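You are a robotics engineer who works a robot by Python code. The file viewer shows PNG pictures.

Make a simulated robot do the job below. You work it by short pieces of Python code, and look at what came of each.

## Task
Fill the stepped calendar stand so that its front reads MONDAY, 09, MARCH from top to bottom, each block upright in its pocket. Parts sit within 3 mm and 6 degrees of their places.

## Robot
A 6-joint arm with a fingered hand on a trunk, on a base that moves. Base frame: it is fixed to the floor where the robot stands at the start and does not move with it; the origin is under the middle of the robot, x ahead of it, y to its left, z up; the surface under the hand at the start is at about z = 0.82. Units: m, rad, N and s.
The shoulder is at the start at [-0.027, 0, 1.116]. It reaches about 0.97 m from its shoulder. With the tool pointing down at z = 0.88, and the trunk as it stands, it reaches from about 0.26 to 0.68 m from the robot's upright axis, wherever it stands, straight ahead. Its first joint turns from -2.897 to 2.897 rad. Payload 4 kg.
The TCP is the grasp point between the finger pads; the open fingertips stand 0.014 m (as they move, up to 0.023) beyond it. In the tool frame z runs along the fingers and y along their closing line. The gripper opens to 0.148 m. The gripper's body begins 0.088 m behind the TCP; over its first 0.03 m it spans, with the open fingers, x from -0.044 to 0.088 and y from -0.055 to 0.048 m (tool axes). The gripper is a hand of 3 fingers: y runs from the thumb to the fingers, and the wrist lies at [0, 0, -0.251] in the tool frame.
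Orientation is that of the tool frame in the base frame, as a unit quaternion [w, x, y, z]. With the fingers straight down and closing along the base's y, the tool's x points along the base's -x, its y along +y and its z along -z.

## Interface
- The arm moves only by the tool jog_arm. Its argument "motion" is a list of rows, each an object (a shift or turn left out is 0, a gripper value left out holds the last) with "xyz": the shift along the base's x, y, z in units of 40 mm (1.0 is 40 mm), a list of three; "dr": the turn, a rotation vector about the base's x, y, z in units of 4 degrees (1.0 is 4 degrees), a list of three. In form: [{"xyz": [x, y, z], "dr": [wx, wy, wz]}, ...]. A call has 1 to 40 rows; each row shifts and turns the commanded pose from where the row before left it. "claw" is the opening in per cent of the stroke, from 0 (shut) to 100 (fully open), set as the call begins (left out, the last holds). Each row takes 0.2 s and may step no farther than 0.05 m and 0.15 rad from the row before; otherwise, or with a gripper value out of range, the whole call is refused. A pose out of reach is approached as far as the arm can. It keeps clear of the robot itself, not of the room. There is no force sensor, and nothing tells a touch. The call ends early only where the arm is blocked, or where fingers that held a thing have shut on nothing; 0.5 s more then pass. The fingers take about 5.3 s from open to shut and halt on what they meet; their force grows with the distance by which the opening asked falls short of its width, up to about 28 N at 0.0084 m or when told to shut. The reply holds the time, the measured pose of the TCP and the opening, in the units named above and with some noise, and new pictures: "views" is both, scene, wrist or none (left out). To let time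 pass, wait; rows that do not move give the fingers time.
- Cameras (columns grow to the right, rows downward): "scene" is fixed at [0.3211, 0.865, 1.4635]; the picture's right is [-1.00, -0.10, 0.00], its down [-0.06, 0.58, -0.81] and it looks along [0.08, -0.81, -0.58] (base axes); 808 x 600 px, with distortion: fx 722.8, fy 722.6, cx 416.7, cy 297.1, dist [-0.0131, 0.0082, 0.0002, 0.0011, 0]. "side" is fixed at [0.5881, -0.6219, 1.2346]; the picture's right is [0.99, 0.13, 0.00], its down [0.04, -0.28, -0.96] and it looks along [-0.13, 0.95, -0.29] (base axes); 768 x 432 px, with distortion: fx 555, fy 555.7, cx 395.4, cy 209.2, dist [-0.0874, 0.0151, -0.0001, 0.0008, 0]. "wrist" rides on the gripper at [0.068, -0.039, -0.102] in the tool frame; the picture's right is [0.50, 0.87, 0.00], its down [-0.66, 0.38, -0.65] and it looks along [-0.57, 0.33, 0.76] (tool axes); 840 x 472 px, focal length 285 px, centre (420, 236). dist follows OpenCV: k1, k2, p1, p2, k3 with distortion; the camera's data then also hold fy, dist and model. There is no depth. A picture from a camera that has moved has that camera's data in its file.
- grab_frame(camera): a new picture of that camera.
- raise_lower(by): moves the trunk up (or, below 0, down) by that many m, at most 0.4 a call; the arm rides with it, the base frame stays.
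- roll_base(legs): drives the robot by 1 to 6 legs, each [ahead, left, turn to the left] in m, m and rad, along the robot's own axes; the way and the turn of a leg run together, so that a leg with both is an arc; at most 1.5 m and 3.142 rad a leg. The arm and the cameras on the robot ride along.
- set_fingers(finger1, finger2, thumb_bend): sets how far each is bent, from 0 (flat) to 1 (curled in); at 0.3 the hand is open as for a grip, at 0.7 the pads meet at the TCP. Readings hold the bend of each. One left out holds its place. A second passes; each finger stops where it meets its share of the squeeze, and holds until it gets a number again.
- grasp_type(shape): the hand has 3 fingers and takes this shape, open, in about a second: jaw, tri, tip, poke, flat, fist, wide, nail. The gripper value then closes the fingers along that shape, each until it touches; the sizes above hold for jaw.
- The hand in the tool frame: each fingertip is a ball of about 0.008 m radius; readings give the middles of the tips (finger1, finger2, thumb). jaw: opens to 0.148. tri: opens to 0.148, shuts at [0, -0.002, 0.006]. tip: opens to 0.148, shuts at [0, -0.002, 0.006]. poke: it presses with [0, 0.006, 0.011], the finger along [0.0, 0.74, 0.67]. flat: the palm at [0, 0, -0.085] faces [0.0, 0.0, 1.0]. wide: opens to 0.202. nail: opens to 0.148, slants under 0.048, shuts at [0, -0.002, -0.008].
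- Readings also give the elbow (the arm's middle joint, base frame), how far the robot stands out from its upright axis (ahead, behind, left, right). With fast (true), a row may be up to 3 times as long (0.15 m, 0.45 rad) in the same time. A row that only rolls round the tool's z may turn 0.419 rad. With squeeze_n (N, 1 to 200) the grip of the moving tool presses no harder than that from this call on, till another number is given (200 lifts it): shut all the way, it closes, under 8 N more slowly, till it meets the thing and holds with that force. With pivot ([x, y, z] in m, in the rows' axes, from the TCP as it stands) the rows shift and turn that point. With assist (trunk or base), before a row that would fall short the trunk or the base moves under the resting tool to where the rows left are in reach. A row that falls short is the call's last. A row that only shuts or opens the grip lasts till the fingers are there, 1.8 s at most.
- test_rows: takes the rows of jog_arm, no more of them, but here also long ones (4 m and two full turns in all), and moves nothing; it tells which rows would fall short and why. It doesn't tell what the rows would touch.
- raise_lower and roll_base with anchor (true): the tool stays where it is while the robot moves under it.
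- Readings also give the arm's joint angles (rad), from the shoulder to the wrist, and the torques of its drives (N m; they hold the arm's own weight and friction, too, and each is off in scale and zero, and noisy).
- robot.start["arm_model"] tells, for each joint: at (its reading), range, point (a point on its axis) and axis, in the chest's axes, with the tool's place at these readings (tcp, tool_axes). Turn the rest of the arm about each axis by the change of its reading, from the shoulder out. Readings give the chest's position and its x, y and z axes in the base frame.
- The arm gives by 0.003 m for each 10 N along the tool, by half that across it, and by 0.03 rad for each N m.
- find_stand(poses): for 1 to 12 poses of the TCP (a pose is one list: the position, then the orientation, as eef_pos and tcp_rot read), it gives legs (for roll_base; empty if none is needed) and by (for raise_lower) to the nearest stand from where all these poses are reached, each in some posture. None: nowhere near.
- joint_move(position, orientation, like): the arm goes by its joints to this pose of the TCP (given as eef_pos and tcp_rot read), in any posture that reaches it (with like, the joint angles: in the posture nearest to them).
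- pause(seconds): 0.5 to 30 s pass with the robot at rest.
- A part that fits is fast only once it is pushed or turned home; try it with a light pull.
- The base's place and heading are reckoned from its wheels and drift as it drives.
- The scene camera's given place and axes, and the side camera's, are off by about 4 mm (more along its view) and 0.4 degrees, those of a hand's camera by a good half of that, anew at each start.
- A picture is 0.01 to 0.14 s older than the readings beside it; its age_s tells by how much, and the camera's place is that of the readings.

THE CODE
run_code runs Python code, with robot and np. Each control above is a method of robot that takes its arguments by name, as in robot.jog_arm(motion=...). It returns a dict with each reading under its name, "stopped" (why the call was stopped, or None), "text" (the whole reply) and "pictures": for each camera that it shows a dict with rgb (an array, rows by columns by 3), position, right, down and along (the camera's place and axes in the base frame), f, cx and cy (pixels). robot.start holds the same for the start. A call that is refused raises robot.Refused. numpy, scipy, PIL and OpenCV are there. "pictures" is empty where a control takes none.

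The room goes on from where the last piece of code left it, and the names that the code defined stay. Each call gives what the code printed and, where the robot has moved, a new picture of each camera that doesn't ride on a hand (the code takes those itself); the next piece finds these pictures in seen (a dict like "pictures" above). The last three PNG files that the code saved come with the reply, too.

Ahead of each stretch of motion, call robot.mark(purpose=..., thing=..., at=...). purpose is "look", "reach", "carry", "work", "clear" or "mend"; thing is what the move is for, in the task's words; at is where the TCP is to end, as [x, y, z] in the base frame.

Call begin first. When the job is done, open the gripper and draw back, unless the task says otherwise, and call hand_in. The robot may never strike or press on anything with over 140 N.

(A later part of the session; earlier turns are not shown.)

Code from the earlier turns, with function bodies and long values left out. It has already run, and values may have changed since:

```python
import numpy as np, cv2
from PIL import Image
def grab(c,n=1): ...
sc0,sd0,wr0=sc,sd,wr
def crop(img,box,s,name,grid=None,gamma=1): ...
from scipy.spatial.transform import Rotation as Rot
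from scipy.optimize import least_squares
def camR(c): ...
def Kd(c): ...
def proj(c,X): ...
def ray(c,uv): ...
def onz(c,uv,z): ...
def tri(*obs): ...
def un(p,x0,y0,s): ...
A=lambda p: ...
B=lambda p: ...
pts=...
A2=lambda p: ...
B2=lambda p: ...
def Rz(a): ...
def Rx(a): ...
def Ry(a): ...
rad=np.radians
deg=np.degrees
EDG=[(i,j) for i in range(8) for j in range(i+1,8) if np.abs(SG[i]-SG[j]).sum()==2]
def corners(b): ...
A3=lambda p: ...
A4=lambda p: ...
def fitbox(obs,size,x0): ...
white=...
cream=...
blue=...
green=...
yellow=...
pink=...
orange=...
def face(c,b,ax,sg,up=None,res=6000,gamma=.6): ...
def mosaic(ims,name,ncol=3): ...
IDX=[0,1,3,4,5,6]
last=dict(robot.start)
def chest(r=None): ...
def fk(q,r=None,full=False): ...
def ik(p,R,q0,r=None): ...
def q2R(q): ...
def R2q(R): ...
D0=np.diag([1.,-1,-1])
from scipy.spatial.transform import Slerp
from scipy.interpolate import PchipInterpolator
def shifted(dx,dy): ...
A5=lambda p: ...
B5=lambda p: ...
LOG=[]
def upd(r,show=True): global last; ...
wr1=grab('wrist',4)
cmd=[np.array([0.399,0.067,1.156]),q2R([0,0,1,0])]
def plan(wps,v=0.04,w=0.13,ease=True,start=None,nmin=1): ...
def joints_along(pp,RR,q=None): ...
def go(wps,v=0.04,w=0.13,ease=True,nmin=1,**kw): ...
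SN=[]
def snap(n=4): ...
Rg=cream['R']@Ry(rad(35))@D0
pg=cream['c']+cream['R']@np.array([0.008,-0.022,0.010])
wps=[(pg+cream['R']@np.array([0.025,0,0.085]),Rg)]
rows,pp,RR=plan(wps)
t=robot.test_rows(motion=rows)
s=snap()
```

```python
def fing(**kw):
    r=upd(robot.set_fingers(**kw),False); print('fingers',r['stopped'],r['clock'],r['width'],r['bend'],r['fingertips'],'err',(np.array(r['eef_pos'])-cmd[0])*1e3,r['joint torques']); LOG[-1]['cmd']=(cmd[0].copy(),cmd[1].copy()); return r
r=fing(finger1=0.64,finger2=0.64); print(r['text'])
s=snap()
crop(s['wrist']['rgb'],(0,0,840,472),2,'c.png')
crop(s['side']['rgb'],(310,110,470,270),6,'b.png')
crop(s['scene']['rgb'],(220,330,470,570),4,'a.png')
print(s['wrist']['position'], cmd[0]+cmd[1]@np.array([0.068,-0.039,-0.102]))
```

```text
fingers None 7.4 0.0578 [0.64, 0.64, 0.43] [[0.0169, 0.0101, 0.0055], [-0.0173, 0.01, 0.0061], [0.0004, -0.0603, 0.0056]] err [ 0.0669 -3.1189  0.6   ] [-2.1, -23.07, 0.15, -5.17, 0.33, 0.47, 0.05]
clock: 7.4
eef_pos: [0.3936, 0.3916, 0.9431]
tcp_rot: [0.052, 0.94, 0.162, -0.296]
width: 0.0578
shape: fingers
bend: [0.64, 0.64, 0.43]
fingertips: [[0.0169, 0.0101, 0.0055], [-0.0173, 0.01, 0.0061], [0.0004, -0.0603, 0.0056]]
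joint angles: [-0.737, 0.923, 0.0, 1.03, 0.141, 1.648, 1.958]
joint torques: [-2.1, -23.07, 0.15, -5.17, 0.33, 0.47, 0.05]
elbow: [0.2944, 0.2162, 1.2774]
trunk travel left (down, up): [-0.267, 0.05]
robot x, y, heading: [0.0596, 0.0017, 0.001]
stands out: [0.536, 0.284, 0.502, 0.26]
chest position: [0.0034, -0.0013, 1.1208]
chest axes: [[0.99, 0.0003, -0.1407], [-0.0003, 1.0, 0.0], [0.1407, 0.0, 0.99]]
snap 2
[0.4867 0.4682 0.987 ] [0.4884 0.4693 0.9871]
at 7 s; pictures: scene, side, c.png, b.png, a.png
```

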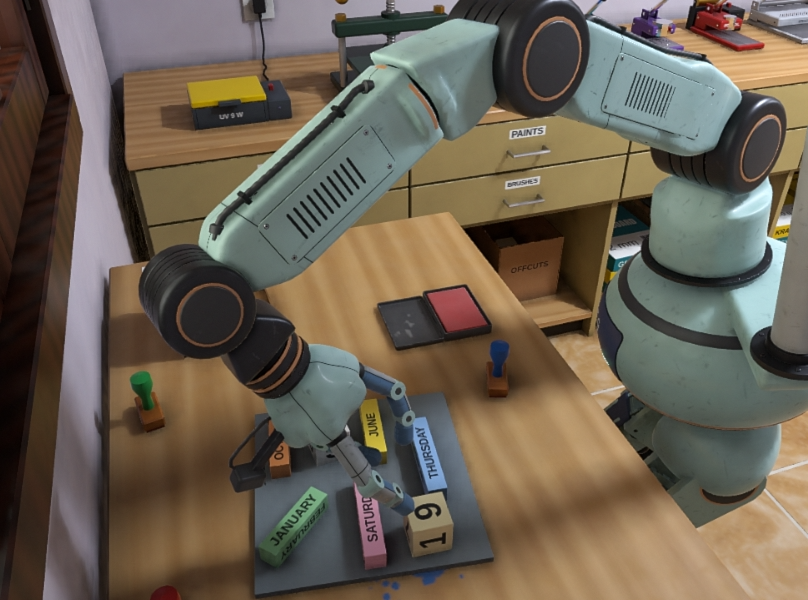

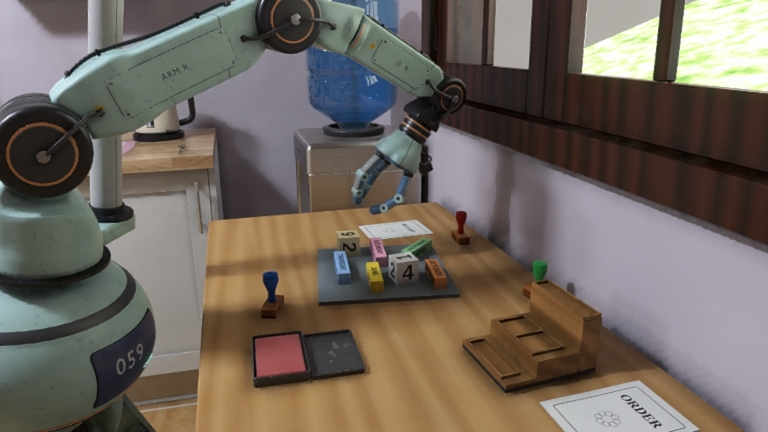

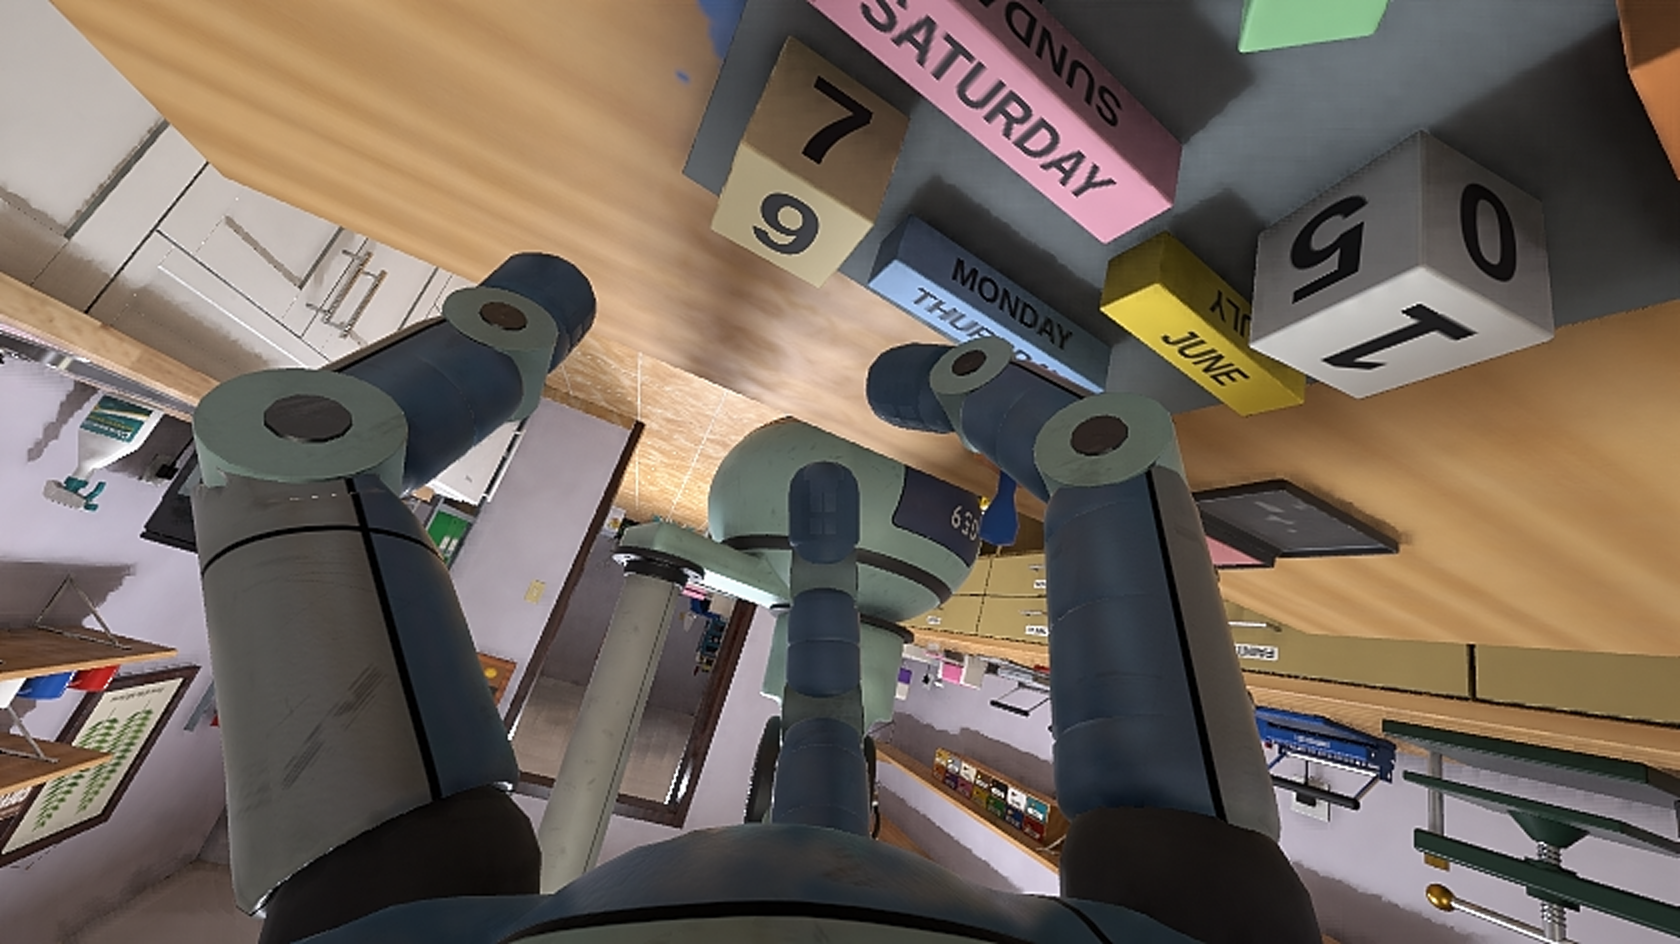

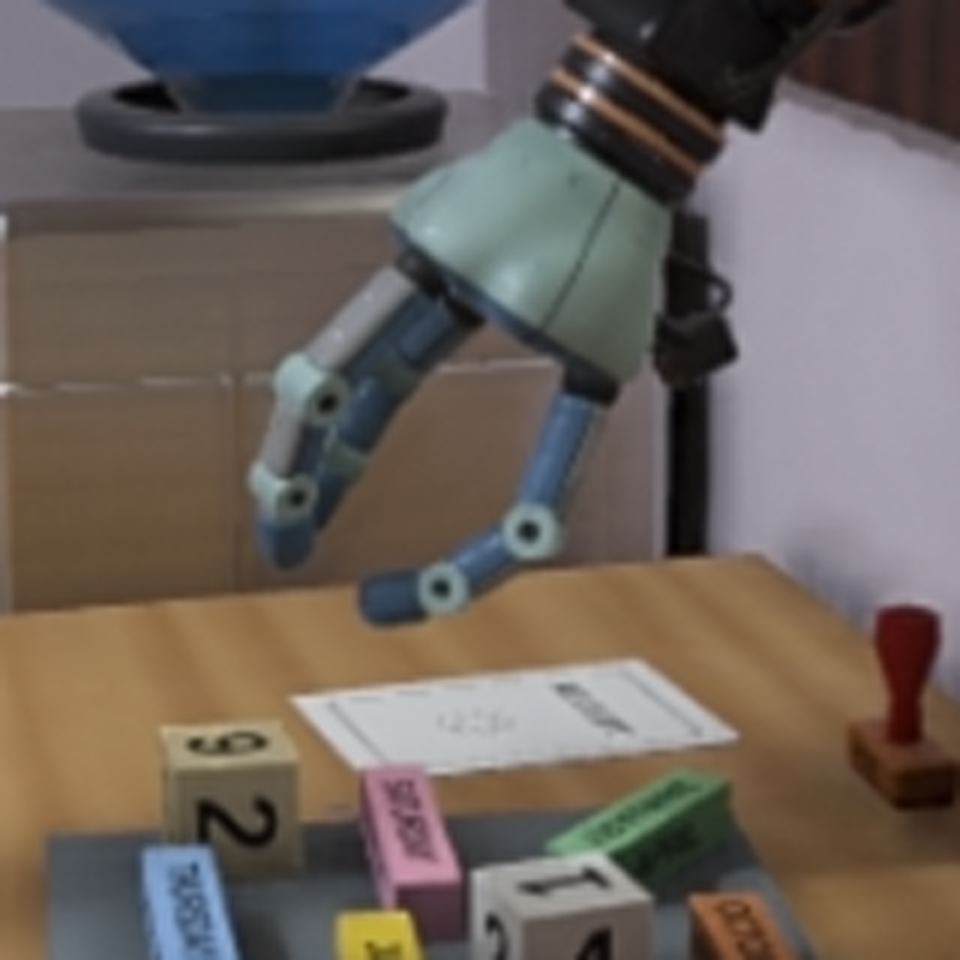

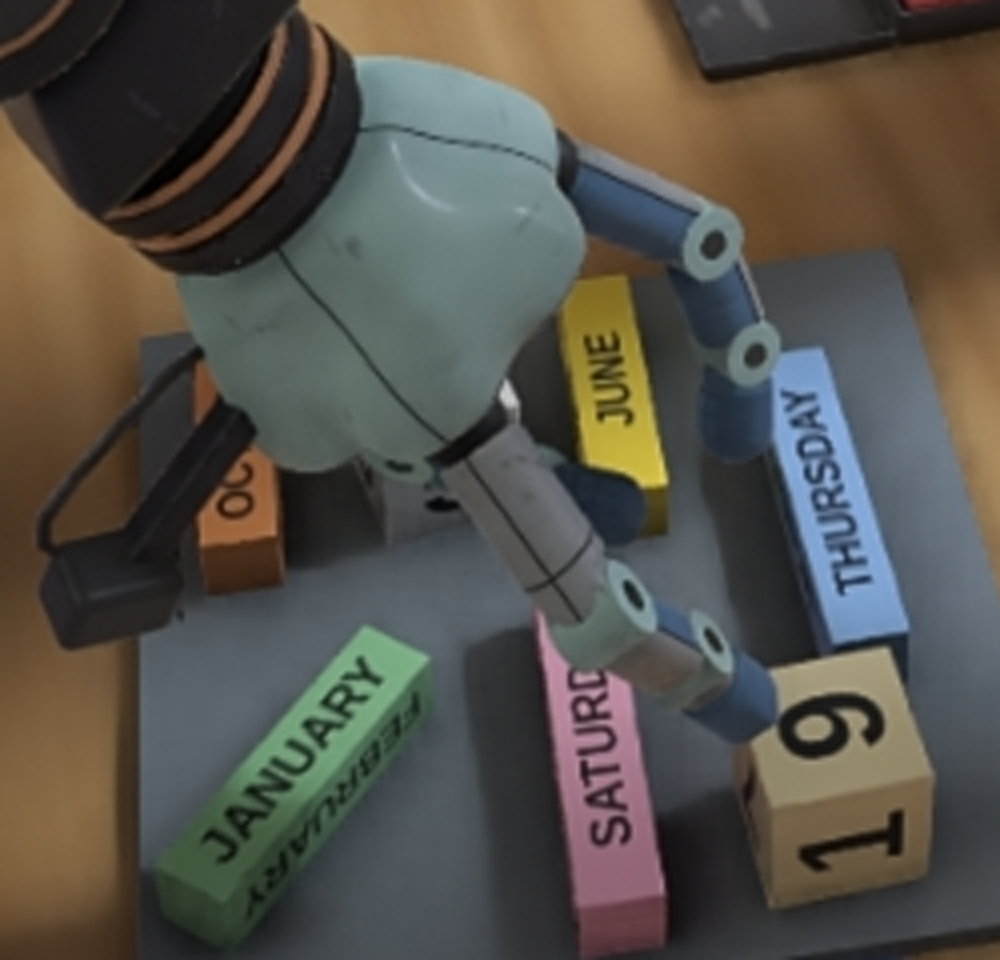

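```python
from scipy.ndimage import map_coordinates, gaussian_filter
RV=lambda v:Rot.from_rotvec(v).as_matrix()
for s in SN:
    w=s['wrist']; p,R=s['cmd']; pr=np.array(s['last']['eef_pos']); Rr=q2R(s['last']['tcp_rot']); pf,Rf=fk(s['last']['joint angles'],s['last'])
    print(R.T@(w['position']-p),Rr.T@(w['position']-pr),Rf.T@(w['position']-pf),'|',R.T@w['along'],Rr.T@w['along'],Rf.T@w['along'],(pf-p)*1e3)
MP0=np.array([0.0682,-0.0394,-0.102]); MR0=camR(SN[0]['wrist'])@SN[0]['cmd'][1]   # rows: cam axes in tool frame
def setcam(c,pos,M): d=dict(c); d['position']=pos; d['right'],d['down'],d['along']=M; return d
def camR(c): return np.array([c['right'],c['down'],c['along']],float)
def orth(c):
    U,_,V=np.linalg.svd(camR(c)); return setcam(c,np.array(c['position']),U@V)
sc0=orth(sc0); sd0=orth(sd0)
PAR={};PRI={}
def addp(n,v,sig): PAR[n]=np.array(v,float); PRI[n]=(np.array(v,float),np.array(sig,float)*np.ones(len(v)))
for n in('scene','side'): addp(n,np.zeros(6),[.004,.004,.008]+[rad(.4)]*3)
addp('mount',np.zeros(6),[.003]*3+[rad(.3)]*3)
addp('dim',[.042,.022,.110,.088,.8265],[.002,.002,.003,.003,.004])
B0=dict(white=white,cream=cream,blue=blue,green=green,yellow=yellow,pink=pink,orange=orange)
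for n,b in B0.items(): addp(n,[b['c'][0],b['c'][1],np.arctan2(b['R'][1,0],b['R'][0,0])],[.02,.02,.2])
def size(n,P=PAR):
    d=P['dim']; return np.array([d[0]]*3) if n in('white','cream') else np.array([d[1],d[2] if n in('blue','pink') else d[3],d[1]])
def obj0(n,P=PAR):
    s=size(n,P); return dict(c=np.array([P[n][0],P[n][1],P['dim'][4]+s[2]/2]),R=Rz(P[n][2]),s=s)
def toolprior(k):
    s=SN[k]; w=orth(s['wrist']); Rw=camR(w).T@MR0; pw=w['position']-Rw@MP0
    pr=np.array(s['last']['eef_pos']); Rr=q2R(s['last']['tcp_rot'])
    return (pw+pr)/2, Rot.from_matrix([Rw,Rr]).mean().as_matrix()
def tool(k,P=PAR):
    if 'tp' not in SN[k]: SN[k]['tp']=toolprior(k)
    n='t%d'%k
    if n not in PAR: addp(n,np.zeros(6),[.0008]*3+[rad(.15)]*3)
    d=P[n] if n in P else PAR[n]; p,R=SN[k]['tp']; return p+d[:3],RV(d[3:])@R
def wcam(p,R,P=PAR,c=None):
    m=P['mount']; return setcam(c or wr0,p+R@(MP0+m[:3]),RV(m[3:])@MR0@R.T)
def cam(k,name,P=PAR):
    if name=='wrist': return wcam(*tool(k,P),P,SN[k]['wrist'])
    c0=sc0 if name=='scene' else sd0; d=P[name]; M=camR(c0)
    return setcam(SN[k][name],c0['position']+M.T@d[:3],RV(d[3:])@M)
def solve(res,free,loss='soft_l1',quiet=False):
    sl={};i=0
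    for n in free: sl[n]=slice(i,i+len(PAR[n]));i+=len(PAR[n])
    def mk(x): P=dict(PAR);P.update({n:PRI[n][0]+x[sl[n]]*PRI[n][1] for n in free});return P
    def f(x):
        P=mk(x); r=np.concatenate([g(P) for g in res]); r=np.sign(r)*np.sqrt(np.log1p(r*r/4)*4) if loss=='cauchy' else np.sign(r)*np.sqrt(2*(np.sqrt(1+r*r)-1))
        return np.r_[r,x]
    x0=np.concatenate([(PAR[n]-PRI[n][0])/PRI[n][1] for n in free])
    s=least_squares(f,x0,diff_step=None,max_nfev=25,ftol=1e-5); PAR.update(mk(s.x))
    C=np.sqrt(np.diag(np.linalg.inv(s.jac.T@s.jac)))
    if not quiet:
        for n in free: print(n,PAR[n],'+-',C[sl[n]]*PRI[n][1])
    return s
def ptres(k,name,getb,lst,sig=.7):
    tool(k)
    S=np.array([a for a,b in lst],float);U=np.array([b for a,b in lst],float)
    def g(P):
        b=getb(P); return ((proj(cam(k,name,P),b['c']+(S*b['s']/2)@b['R'].T)-U)/sig).ravel()
    return g
O=lambda n:(lambda P:obj0(n,P))
def hitbox(o,X,b,eps=3e-4):
    ol=(o-b['c'])@b['R']; dl=(X-o)@b['R']; h=b['s']/2-eps
    with np.errstate(all='ignore'):
        t1=(-h-ol)/dl;t2=(h-ol)/dl
    tn=np.minimum(t1,t2).max(1);tf=np.maximum(t1,t2).min(1)
    return (tn<tf)&(tn<1)&(tf>0)
def hitcap(o,X,a,b,r):
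    out=np.zeros(len(X),bool);d=X-o;L=np.linalg.norm(d,axis=1);d=d/L[:,None]
    for t in np.linspace(0,1,8):
        c=a+(b-a)*t-o; s=np.clip(d@c,0,L); out|=np.linalg.norm(c-s[:,None]*d,axis=1)<r
    return out
def overlay(c,boxes,box,s,name,occ=(),pts=None,gamma=.7,segs=None):
    im=crop(c['rgb'],box,s,None,gamma=gamma).copy()
    E=[(corners(b)[i],corners(b)[j]) for b in boxes for i,j in EDG]+list(segs or [])
    for a,b in E:
        uv=proj(c,[a,b]); n=int(np.clip(np.linalg.norm(uv[0]-uv[1])*s/7,2,300)); X=np.linspace(a,b,n)
        ok=(X-c['position'])@c['along']>0.01
        for bb in list(boxes)+list(occ): ok&=~hitbox(c['position'],X,bb)
        for u in (proj(c,X)[ok]-box[:2]+.5)*s-.5:
            if np.abs(u).max()<1e4: cv2.circle(im,(int(u[0]*16),int(u[1]*16)),12,(255,0,0),-1,cv2.LINE_AA,4)
    if pts is not None:
        for u in (proj(c,pts)-box[:2]+.5)*s-.5: cv2.circle(im,(int(u[0]*16),int(u[1]*16)),40,(255,255,0),-1,cv2.LINE_AA,4)
    if name: Image.fromarray(im).save(name)
    return im
W2=lambda p:un(p,0,0,2)
RP=[ptres(2,'wrist',O('cream'),[((1,1,-1),W2((788,37))),((1,-1,-1),W2((910,116))),((1,1,1),W2((740,139))),((1,-1,1),W2((871,223))),((-1,1,1),W2((709,227))),((-1,-1,1),W2((821,288)))]),
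ptres(2,'wrist',O('white'),[((1,1,-1),W2((1420,130))),((1,1,1),W2((1423,266))),((1,-1,1),W2((1555,337))),((-1,-1,1),W2((1361,398))),((-1,1,1),W2((1249,345))),((-1,1,-1),W2((1258,233))),((1,-1,-1),W2((1543,205)))]),
ptres(2,'wrist',O('blue'),[((-1,1,1),W2((867,285))),((1,1,-1),W2((911,215))),((1,1,1),W2((899,258)))]),
ptres(2,'wrist',O('pink'),[((-1,-1,1),W2((1105,243))),((1,-1,1),W2((1172,204))),((1,-1,-1),W2((1181,146)))]),
ptres(2,'wrist',O('yellow'),[((-1,1,1),W2((1100,308))),((1,1,1),W2((1161,283))),((-1,-1,1),W2((1241,415))),((1,-1,1),W2((1305,403)))]),
ptres(0,'scene',O('white'),[((-1,-1,1),A3((603,98))),((1,-1,1),A3((124,243))),((-1,1,1),A3((773,430))),((1,1,1),A3((277,592))),((1,1,-1),A3((312,930))),((-1,1,-1),A3((797,775)))]),
ptres(0,'scene',O('cream'),[((-1,-1,1),A4((367,570))),((1,-1,1),A4((90,623))),((-1,1,1),A4((445,797))),((1,1,1),A4((159,856))),((1,1,-1),A4((158,1033))),((-1,1,-1),A4((436,975)))]),
ptres(0,'scene',O('blue'),[((-1,-1,1),A4((249,46))),((1,-1,1),A4((125,64))),((-1,1,1),A4((402,543))),((1,1,1),A4((265,569)))]),
ptres(0,'scene',O('green'),[((1,-1,1),A2((288,425))),((-1,-1,1),A2((351,457))),((1,1,1),A2((76,664))),((-1,1,1),A2((142,703))),((-1,1,-1),A2((150,752)))]),
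ptres(0,'scene',O('yellow'),[((1,-1,1),A2((478,83))),((-1,-1,1),A2((548,73))),((1,1,1),A2((510,293))),((-1,1,1),A2((587,282)))]),
ptres(0,'scene',O('pink'),[((1,-1,1),A2((450,367))),((-1,-1,1),A2((528,357))),((1,1,1),A2((496,708))),((-1,1,1),A2((585,695)))]),
ptres(0,'scene',O('orange'),[((1,-1,1),A2((115,125))),((-1,-1,1),A2((186,119))),((1,1,1),A2((117,346))),((-1,1,1),A2((196,335)))]),
ptres(0,'side',O('blue'),[((-1,-1,1),B2((222,383))),((1,-1,1),B2((301,377))),((-1,1,1),B2((201,247))),((1,1,1),B2((268,245)))]),
ptres(0,'side',O('white'),[((-1,-1,1),B2((577,320))),((1,-1,1),B2((713,297))),((-1,1,1),B2((529,269))),((1,1,1),B2((660,250)))]),
ptres(0,'side',O('cream'),[((-1,-1,1),B2((222,168))),((1,-1,1),B2((360,160))),((-1,1,1),B2((220,126))),((1,1,1),B2((343,120)))])]
solve(RP,['scene','side','mount','dim','t2']+list(B0))
print([round(float(np.sqrt(np.mean(g(PAR)**2))),2) for g in RP])
bx=[obj0(n) for n in B0]
def tipsw(k): p,R=tool(k); return p+np.array(SN[k]['last']['fingertips'])@R.T
overlay(cam(2,'wrist'),bx,(230,0,840,300),2.6,'a.png',pts=tipsw(2)); overlay(cam(0,'wrist'),bx,(430,70,620,260),5,'b.png')
mosaic([overlay(cam(2,'side'),bx,(310,160,460,300),5,None,pts=tipsw(2)),overlay(cam(2,'scene'),bx,(330,380,480,560),4,None,pts=tipsw(2))],'c.png',2)
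```

```text
[ 0.0688 -0.0399 -0.1024] [ 0.0692 -0.0396 -0.1029] [ 0.069  -0.0387 -0.1019] | [-0.5668  0.3273  0.7561] [-0.5668  0.3273  0.7561] [-0.5676  0.3275  0.7554] [ 0.1112 -1.2526  0.4162]
[ 0.0665 -0.0384 -0.1009] [ 0.0677 -0.0408 -0.101 ] [ 0.068  -0.0403 -0.1012] | [-0.5673  0.3301  0.7544] [-0.5671  0.3256  0.7565] [-0.5676  0.3266  0.7556] [-0.459  -2.6728  0.6912]
[ 0.0664 -0.0385 -0.1008] [ 0.0677 -0.0409 -0.101 ] [ 0.0685 -0.0404 -0.1007] | [-0.5661  0.3308  0.755 ] [-0.5673  0.3261  0.7562] [-0.5678  0.3264  0.7556] [-0.5075 -2.7822  1.2359]
scene [ 0.0024 -0.0003 -0.0063 -0.0042 -0.002   0.0016] +- [0.0032 0.0031 0.0052 0.0037 0.0038 0.0043]
side [0.0003 0.0002 0.0026 0.0002 0.003  0.0014] +- [0.0034 0.0033 0.0069 0.0034 0.0035 0.0051]
mount [ 0.0021  0.0011  0.0003 -0.0022  0.0026 -0.0006] +- [0.0023 0.0025 0.0023 0.0036 0.0041 0.0032]
dim [0.0413 0.0213 0.1092 0.087  0.8283] +- [0.0003 0.0002 0.0009 0.0008 0.0024]
t2 [ 0.0001 -0.     -0.0001  0.0002 -0.     -0.0009] +- [0.0008 0.0008 0.0008 0.0024 0.0024 0.0025]
white [0.4763 0.2931 0.51  ] +- [0.0024 0.0028 0.0062]
cream [0.3509 0.4036 0.3448] +- [0.0025 0.0026 0.0076]
blue [0.3601 0.3056 0.3036] +- [0.0026 0.0027 0.0066]
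green [ 0.4878  0.4114 -0.4353] +- [0.0024 0.0026 0.0097]
yellow [0.4276 0.2698 0.2671] +- [0.0025 0.0028 0.0066]
pink [0.4136 0.393  0.2717] +- [0.0024 0.0026 0.0068]
orange [0.5332 0.2999 0.2697] +- [0.0026 0.0029 0.01  ]
[1.08, 0.96, 1.1, 0.52, 0.62, 0.49, 0.4, 0.37, 0.32, 0.38, 0.3, 0.28, 0.41, 0.46, 0.92]
at 7 s; pictures: a.png, b.png, c.png
```

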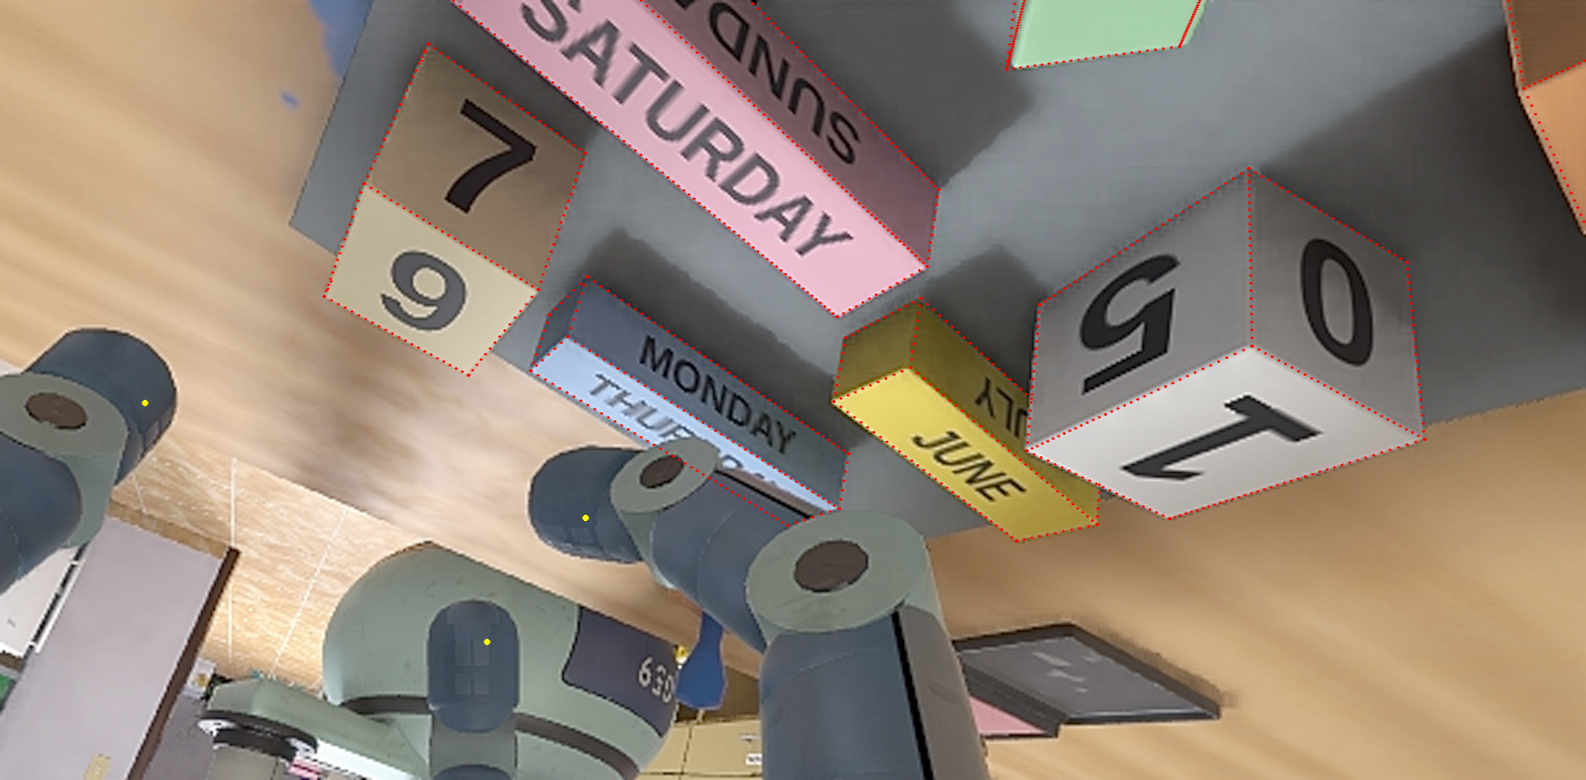

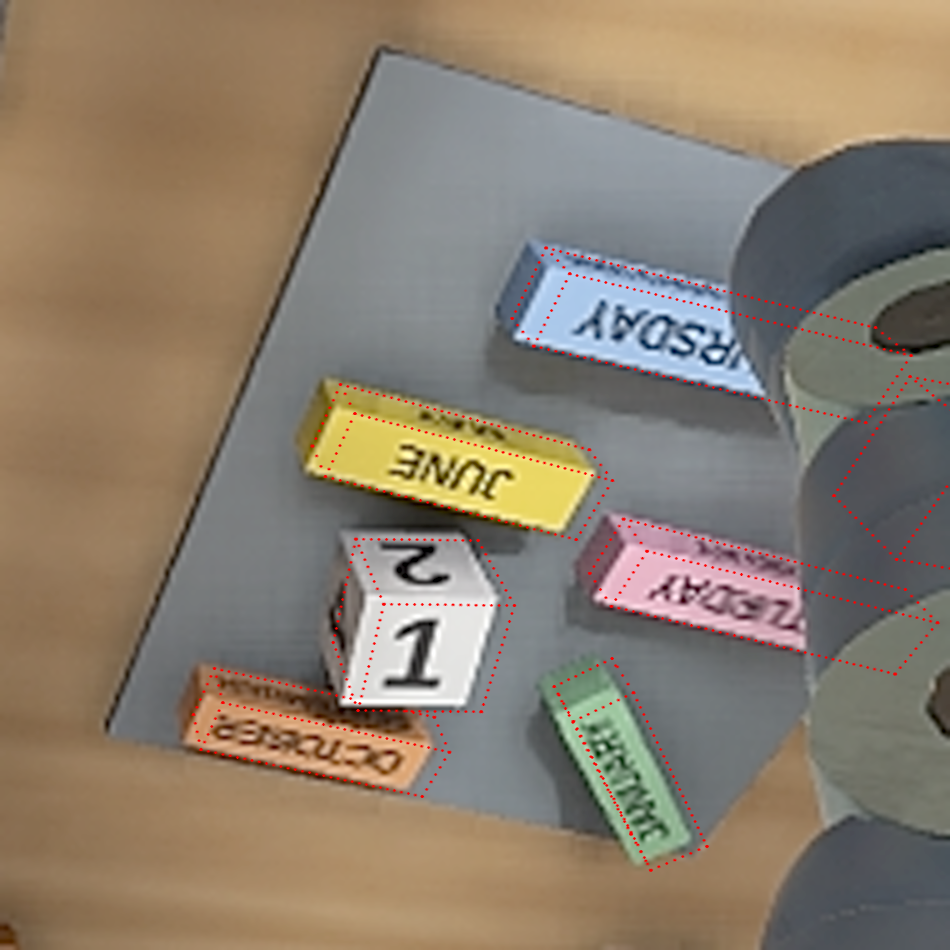

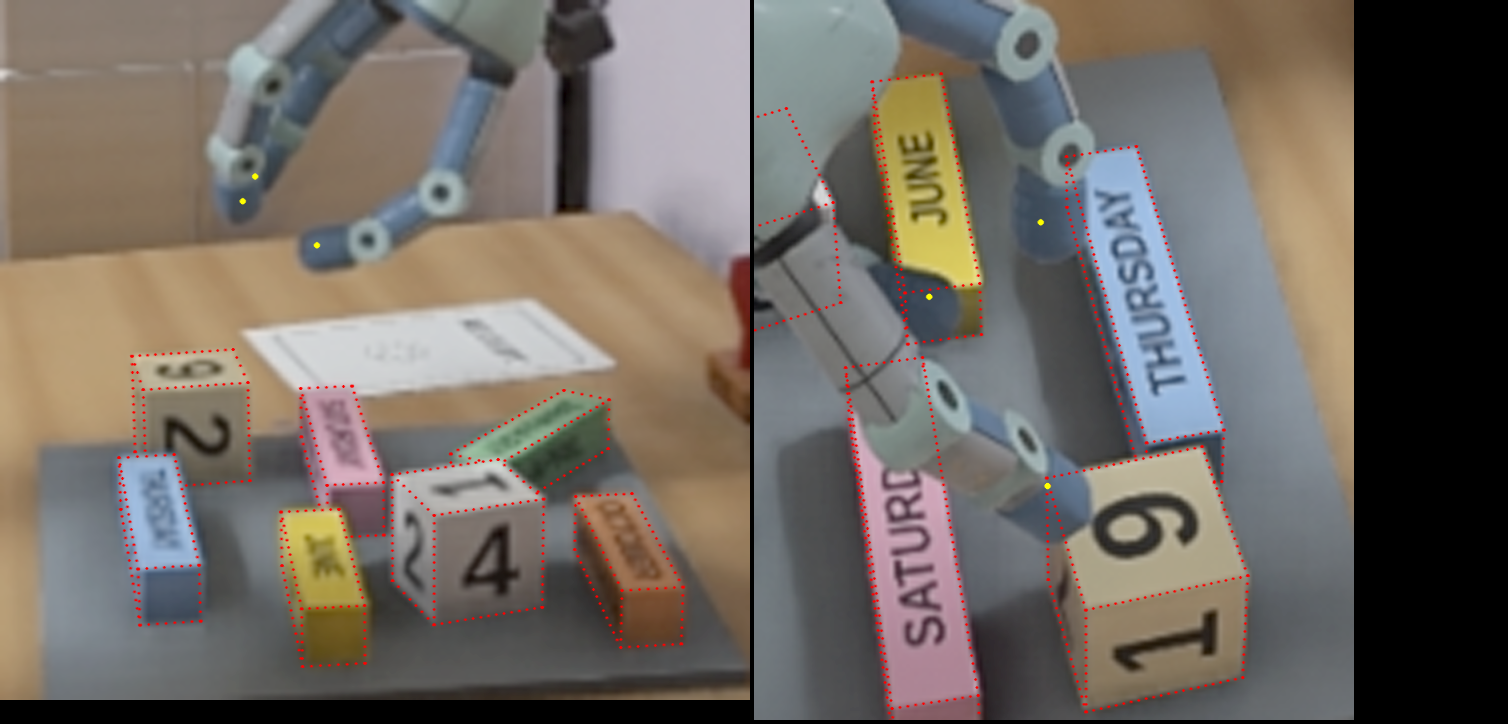

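```python
addp('fm',[.036,-.09,.05,.033,.021,.7,.010,.009],[.006,.006,.006,.003,.003,.2,.002,.002])
addp('thm',[0,0,0,0,0],[.006,.003,.003,.002,.002])
AZ=rad(np.array([30,150,270.]))
def finger(i,tip,P=PAR):
    m=P['fm'].copy()
    if i==2: m[:5]+=P['thm']
    r0,z0,L1,L2,L3,k=m[:6]; e=np.array([np.cos(AZ[i]),np.sin(AZ[i]),0]); r=np.dot(tip,e); z=tip[2]
    D=np.hypot(r-r0,z-z0); q=0.5
    for it in range(12):
        v=L1+L2*np.exp(-1j*q)+L3*np.exp(-1j*q*(1+k)); dv=-1j*(L2*np.exp(-1j*q)+L3*(1+k)*np.exp(-1j*q*(1+k)))
        q=float(np.clip(q-(abs(v)-D)/((v.conjugate()*dv).real/abs(v)),.02,2))
    v=L1+L2*np.exp(-1j*q)+L3*np.exp(-1j*q*(1+k)); a1=np.arctan2(r-r0,z-z0)-np.angle(v)
    c=np.cumsum([z0+1j*r0,L1*np.exp(1j*a1),L2*np.exp(1j*(a1-q)),L3*np.exp(1j*(a1-q*(1+k)))])
    return np.array([x.imag*e+[0,0,x.real] for x in c]),np.cross([0,0,1],e)
def discres(k,name,lst,sig=.7):
    tool(k)
    def g(P):
        p,R=tool(k,P);c=cam(k,name,P);o=R.T@(c['position']-p);X=[];F={}
        for i,j,uv in lst:
            if i not in F: F[i]=finger(i,SN[k]['last']['fingertips'][i],P)
            J,ax=F[i]
            X.append(np.array(SN[k]['last']['fingertips'][i]) if j==3 else J[j]+ax*np.sign(ax@(o-J[j]))*P['fm'][5+j])
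        w=np.array([2. if j==3 else 1 for i,j,uv in lst])[:,None]
        return ((proj(c,p+np.array(X)@R.T)-np.array([u for i,j,u in lst]))/sig/w).ravel()
    return g
W15=lambda p:un(p,0,0,1.5); W5=lambda p:un(p,430,70,5)
A6=lambda p:un(p,220,330,4); B6=lambda p:un(p,310,110,6)
RF=[discres(1,'wrist',[(2,1,W2((306.5,416.5))),(2,2,W2((500.5,313.5))),(0,1,W2((1281,417))),(0,2,W2((1168,291))),(1,3,W2((827,594)))],1.5),
discres(2,'wrist',[(0,1,W2((1099,434))),(0,2,W2((965,362))),(1,3,W2((824,496))),(0,3,W2((907,388)))],1.5),
discres(0,'wrist',[(2,1,W15((262,313))),(2,2,W15((292,199))),(0,1,W15((952,313))),(0,2,W15((925,200))),(1,3,W15((621,475)))],1.5),
discres(2,'scene',[(1,1,A6((712,244))),(1,2,A6((754,356))),(2,1,A6((631,596))),(2,2,A6((711,641)))],.6),
discres(2,'side',[(0,1,B6((528,531))),(0,2,B6((440,588))),(1,1,B6((327,402))),(1,2,B6((297,497)))],.5)]
RP+=[ptres(0,'wrist',O('white'),[((-1,-1,1),W5((365,597))),((-1,1,1),W5((499,596))),((1,-1,1),W5((339,707))),((1,1,1),W5((465,707))),((-1,-1,-1),W5((339,531)))]),
ptres(0,'wrist',O('yellow'),[((1,-1,1),W5((307,466))),((1,1,1),W5((561,534))),((-1,1,1),W5((597,472))),((-1,-1,-1),W5((325,378)))]),
ptres(0,'wrist',O('green'),[((1,1,1),W5((641,866))),((-1,1,1),W5((694,842)))]),
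ptres(0,'wrist',O('blue'),[((1,-1,1),W5((515,339))),((-1,-1,-1),W5((531,240)))]),
ptres(0,'wrist',O('orange'),[((1,1,1),W5((408,792))),((1,-1,1),W5((184,743)))])]
solve(RP+RF,['scene','side','mount','dim','t0','t2','fm','thm']+list(B0))
print([round(float(np.sqrt(np.mean(g(PAR)**2))),2) for g in RP]); 
for g in RF: print(np.round(g(PAR),1))
for i in range(3): print(finger(i,last['fingertips'][i])[0])
crop(SN[0]['scene']['rgb'],(330,0,510,155),6,'a.png'); crop(SN[0]['side']['rgb'],(220,0,410,135),6,'b.png')
```

```text
scene [ 0.0027  0.0006 -0.0016 -0.0063 -0.0012  0.0044] +- [0.0023 0.0023 0.0033 0.0029 0.0028 0.0033]
side [ 0.0002  0.0006 -0.0005  0.0008  0.0031  0.0024] +- [0.0033 0.0032 0.0051 0.0031 0.0032 0.004 ]
mount [ 0.0012  0.0036  0.0022 -0.0018 -0.0011  0.0003] +- [0.0005 0.0007 0.0009 0.0026 0.0026 0.0023]
dim [0.0412 0.0213 0.109  0.0869 0.8279] +- [0.0002 0.0002 0.0006 0.0005 0.0012]
t0 [-0.      0.0002 -0.0001 -0.0002  0.      0.0006] +- [0.0007 0.0008 0.0008 0.0023 0.0024 0.0023]
t2 [ 0.0002 -0.0002  0.0001  0.0001 -0.0003 -0.0018] +- [0.0007 0.0008 0.0007 0.0022 0.0022 0.0022]
fm [ 0.035  -0.0894  0.0529  0.0326  0.0217  0.5404  0.0086  0.009 ] +- [0.0021 0.0037 0.0041 0.0007 0.0008 0.0585 0.0006 0.0007]
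thm [ 0.0136 -0.0044 -0.0027 -0.0005  0.0005] +- [0.0018 0.0021 0.0022 0.0009 0.001 ]
white [0.4763 0.2904 0.5131] +- [0.0008 0.0009 0.0053]
cream [0.351  0.4003 0.3473] +- [0.0009 0.0009 0.0071]
blue [0.3604 0.3026 0.3055] +- [0.0009 0.0008 0.0057]
green [ 0.4873  0.4087 -0.4302] +- [0.001  0.001  0.0087]
yellow [0.4277 0.2671 0.2689] +- [0.0008 0.0009 0.0056]
pink [0.4135 0.3899 0.2736] +- [0.0009 0.0009 0.0061]
orange [0.533  0.2974 0.2714] +- [0.001  0.0011 0.0089]
[1.13, 0.97, 1.11, 0.55, 0.65, 0.52, 0.35, 0.35, 0.34, 0.38, 0.3, 0.28, 0.47, 0.53, 0.95, 0.52, 0.46, 0.45, 0.41, 0.26]
[  0.7  -0.7 -10.7  -5.6  -1.2   0.2  -1.6   0.1   0.1  -0. ]
[ 0.8 -0.3  0.3  0.8  0.2 -0.6 -0.9  1.2]
[-0.5  0.7  5.   1.5  0.2  0.   0.8 -0.8  0.1 -0.4]
[-0.2  0.3 -1.5 -0.2 -0.1 -0.8  2.5  4.9]
[-0.2 -0.3 -0.1 -2.2 -0.2  0.1  1.6 -0.3]
[[ 0.0303  0.0175 -0.0894]
 [ 0.043   0.0248 -0.0387]
 [ 0.031   0.0179 -0.0091]
 [ 0.017   0.0098  0.0055]]
[[-0.0303  0.0175 -0.0894]
 [-0.0427  0.0247 -0.0386]
 [-0.0309  0.0179 -0.0089]
 [-0.0173  0.01    0.0061]]
[[-0.     -0.0487 -0.0939]
 [-0.     -0.0684 -0.0478]
 [-0.     -0.0668 -0.0157]
 [-0.     -0.0603  0.0056]]
at 7 s; pictures: a.png, b.png
```

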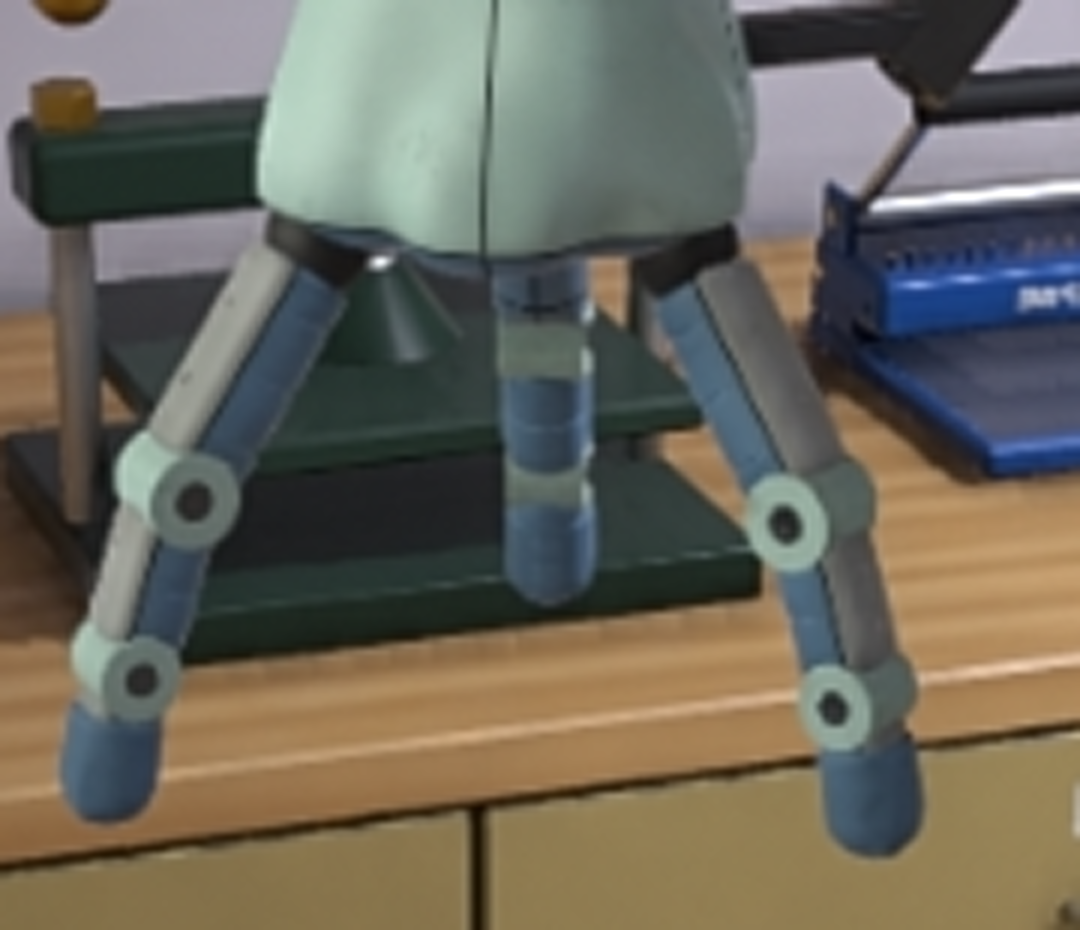

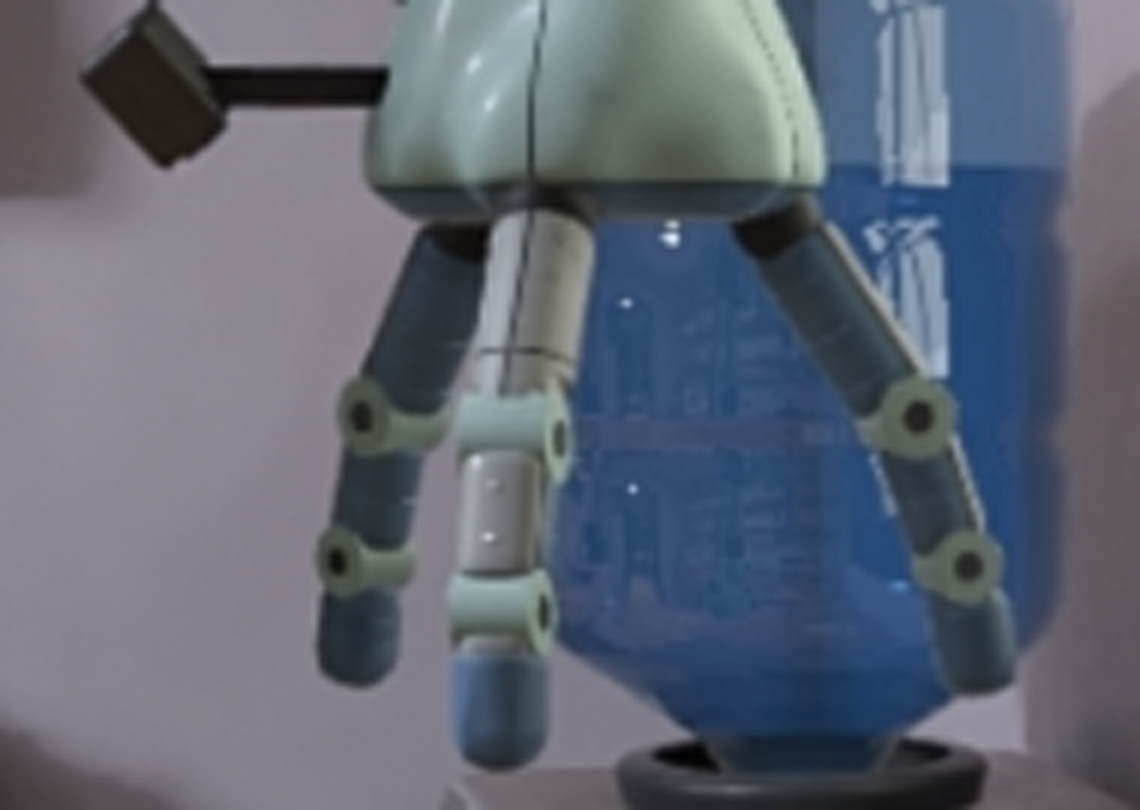

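```python
addp('thm',[0,0,0,0,0],[1e-6]*5); addp('tk',[0.3,-0.4],[1,1])
_f0=finger
def finger(i,tip,P=PAR):
    if i==2:
        P=dict(P); m=P['fm'].copy(); m[5]=np.interp(-tip[1],[.06,.082],P['tk'][::-1]); P['fm']=m
    return _f0(i,tip,P)
A7=lambda p:un(p,330,0,6); B7=lambda p:un(p,220,0,6)
RF+=[discres(0,'scene',[(1,1,A7((193,500))),(1,2,A7((141,679))),(0,1,A7((785,523))),(0,2,A7((833,708))),(2,3,A7((550,562)))],.6),
discres(0,'side',[(1,1,B7((918,417))),(1,2,B7((969,566))),(0,1,B7((360,415))),(0,2,B7((336,561))),(2,1,B7((560,436))),(2,2,B7((542,611)))],.5)]
solve(RP+RF,['scene','side','mount','dim','t0','t2','fm','tk']+list(B0))
print([round(float(np.sqrt(np.mean(g(PAR)**2))),2) for g in RP]); 
for g in RF: print(np.round(g(PAR),1))
for i in range(3): print(finger(i,last['fingertips'][i])[0])
cs,cd=cam(0,'scene'),cam(0,'side')
T={k:tri((cs,A(a)),(cd,B(b))) for k,(a,b) in pts.items()}
o=T['base +y front'][0]
for k,(X,e) in T.items(): print(k,X,Rz(rad(27.3)).T@(X-o),e)
```

```text
scene [ 0.0024 -0.0014 -0.0039 -0.0049 -0.0013  0.0034] +- [0.002  0.0022 0.0022 0.0026 0.0026 0.0018]
side [-0.0004  0.0008 -0.0011  0.0002  0.0024  0.0025] +- [0.0021 0.0021 0.0034 0.0022 0.0022 0.0028]
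mount [ 0.0019  0.0036  0.0008 -0.0023  0.0002  0.0002] +- [0.0004 0.0004 0.0007 0.0021 0.0024 0.0018]
dim [0.0413 0.0213 0.1092 0.0871 0.8281] +- [0.0002 0.0002 0.0005 0.0005 0.0011]
t0 [ 0.0002  0.0003 -0.0003 -0.0005 -0.0018  0.0002] +- [0.0007 0.0007 0.0007 0.0021 0.0021 0.0022]
t2 [-0.     -0.0002  0.0002 -0.0008  0.0007 -0.0016] +- [0.0007 0.0007 0.0007 0.0021 0.0021 0.0022]
fm [ 0.0359 -0.0888  0.0515  0.0339  0.0216  0.6727  0.0087  0.0081] +- [0.0021 0.0035 0.0039 0.0004 0.0006 0.0508 0.0004 0.0003]
tk [ 0.8182 -0.0983] +- [0.1771 0.0379]
white [0.477  0.2903 0.512 ] +- [0.0008 0.0008 0.0051]
cream [0.3513 0.4006 0.3466] +- [0.0008 0.0008 0.0068]
blue [0.3607 0.3026 0.3056] +- [0.0008 0.0008 0.0055]
green [ 0.4881  0.4088 -0.4319] +- [0.0009 0.0009 0.0084]
yellow [0.4282 0.2669 0.2682] +- [0.0008 0.0008 0.0054]
pink [0.4141 0.3901 0.2735] +- [0.0008 0.0008 0.0058]
orange [0.5338 0.2972 0.2707] +- [0.001  0.0009 0.0088]
[1.1, 0.96, 1.12, 0.54, 0.63, 0.51, 0.38, 0.34, 0.33, 0.39, 0.29, 0.28, 0.5, 0.54, 0.93, 0.49, 0.45, 0.41, 0.41, 0.23]
[ 0.1  0.4 -0.1  0.4 -2.6  0.  -1.5  0.2  0.1 -0.4]
[-0.1 -0.5  0.7  0.5  0.1 -0.9 -1.2  1. ]
[-0.1 -0.2  0.1 -0.4  2.7 -0.1  2.  -0.4  0.1 -0.8]
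[ 0.3  0.5 -0.2  0.1 -0.3 -0.6  0.3  0.1]
[ 0.  -0.3 -0.3 -0.8 -0.2 -0.2 -0.1  0.1]
[ 0.7  0.9 -0.2  0.6 -0.  -0.8 -0.1 -0.8 -0.5 -0.1]
[-0.7  0.4 -0.3  0.3  0.3 -1.   0.2 -1.3 -0.4  0.4  0.5  0.2]
[[ 0.0311  0.0179 -0.0888]
 [ 0.0433  0.025  -0.0393]
 [ 0.0315  0.0182 -0.0083]
 [ 0.017   0.0098  0.0055]]
[[-0.0311  0.0179 -0.0888]
 [-0.043   0.0248 -0.0392]
 [-0.0315  0.0182 -0.0081]
 [-0.0173  0.01    0.0061]]
[[-0.     -0.0359 -0.0888]
 [-0.     -0.0688 -0.0492]
 [-0.     -0.0626 -0.0159]
 [-0.     -0.0603  0.0056]]
top +y back [0.7086 0.1405 0.9063] [0.1359 0.0007 0.083 ] [0.0002, 0.0002]
top +y front [0.6839 0.1257 0.9061] [ 0.1072 -0.0011  0.0829] [0.0001, 0.0001]
top -y back [0.7621 0.0373 0.9067] [ 0.1362 -0.1156  0.0834] [0.0007, 0.0007]
top -y front [0.7375 0.0246 0.9063] [ 0.1085 -0.1156  0.0831] [0.0004, 0.0004]
mid +y back [0.6751 0.1101 0.8628] [ 0.0922 -0.011   0.0396] [0.0007, 0.0007]
mid +y front [0.6329 0.0872 0.863 ] [ 0.0442 -0.012   0.0398] [0.0009, 0.0009]
mid -y back [0.7186 0.0251 0.8637] [ 0.0919 -0.1064  0.0405] [0.0003, 0.0003]
mid -y front [0.6768 0.0032 0.8638] [ 0.0446 -0.1067  0.0406] [0.0011, 0.0011]
low +y back [0.6191 0.0795 0.838 ] [ 0.0284 -0.0125  0.0148] [0.0002, 0.0002]
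low +y front [0.5942 0.067  0.839 ] [ 0.0006 -0.0121  0.0158] [0.0009, 0.0009]
low -y back [ 0.6617 -0.0037  0.839 ] [ 0.0281 -0.106   0.0158] [0.0011, 0.0011]
low -y front [ 0.6376 -0.0159  0.8386] [ 0.001  -0.1058  0.0154] [0.0002, 0.0002]
base +y front [0.5881 0.0776 0.8233] [0. 0. 0.] [0.0002, 0.0002]
step2 +y front [0.6266 0.0994 0.858 ] [0.0442 0.0018 0.0347] [0.0004, 0.0004]
at 7 s; pictures: none, as the robot has not moved
```

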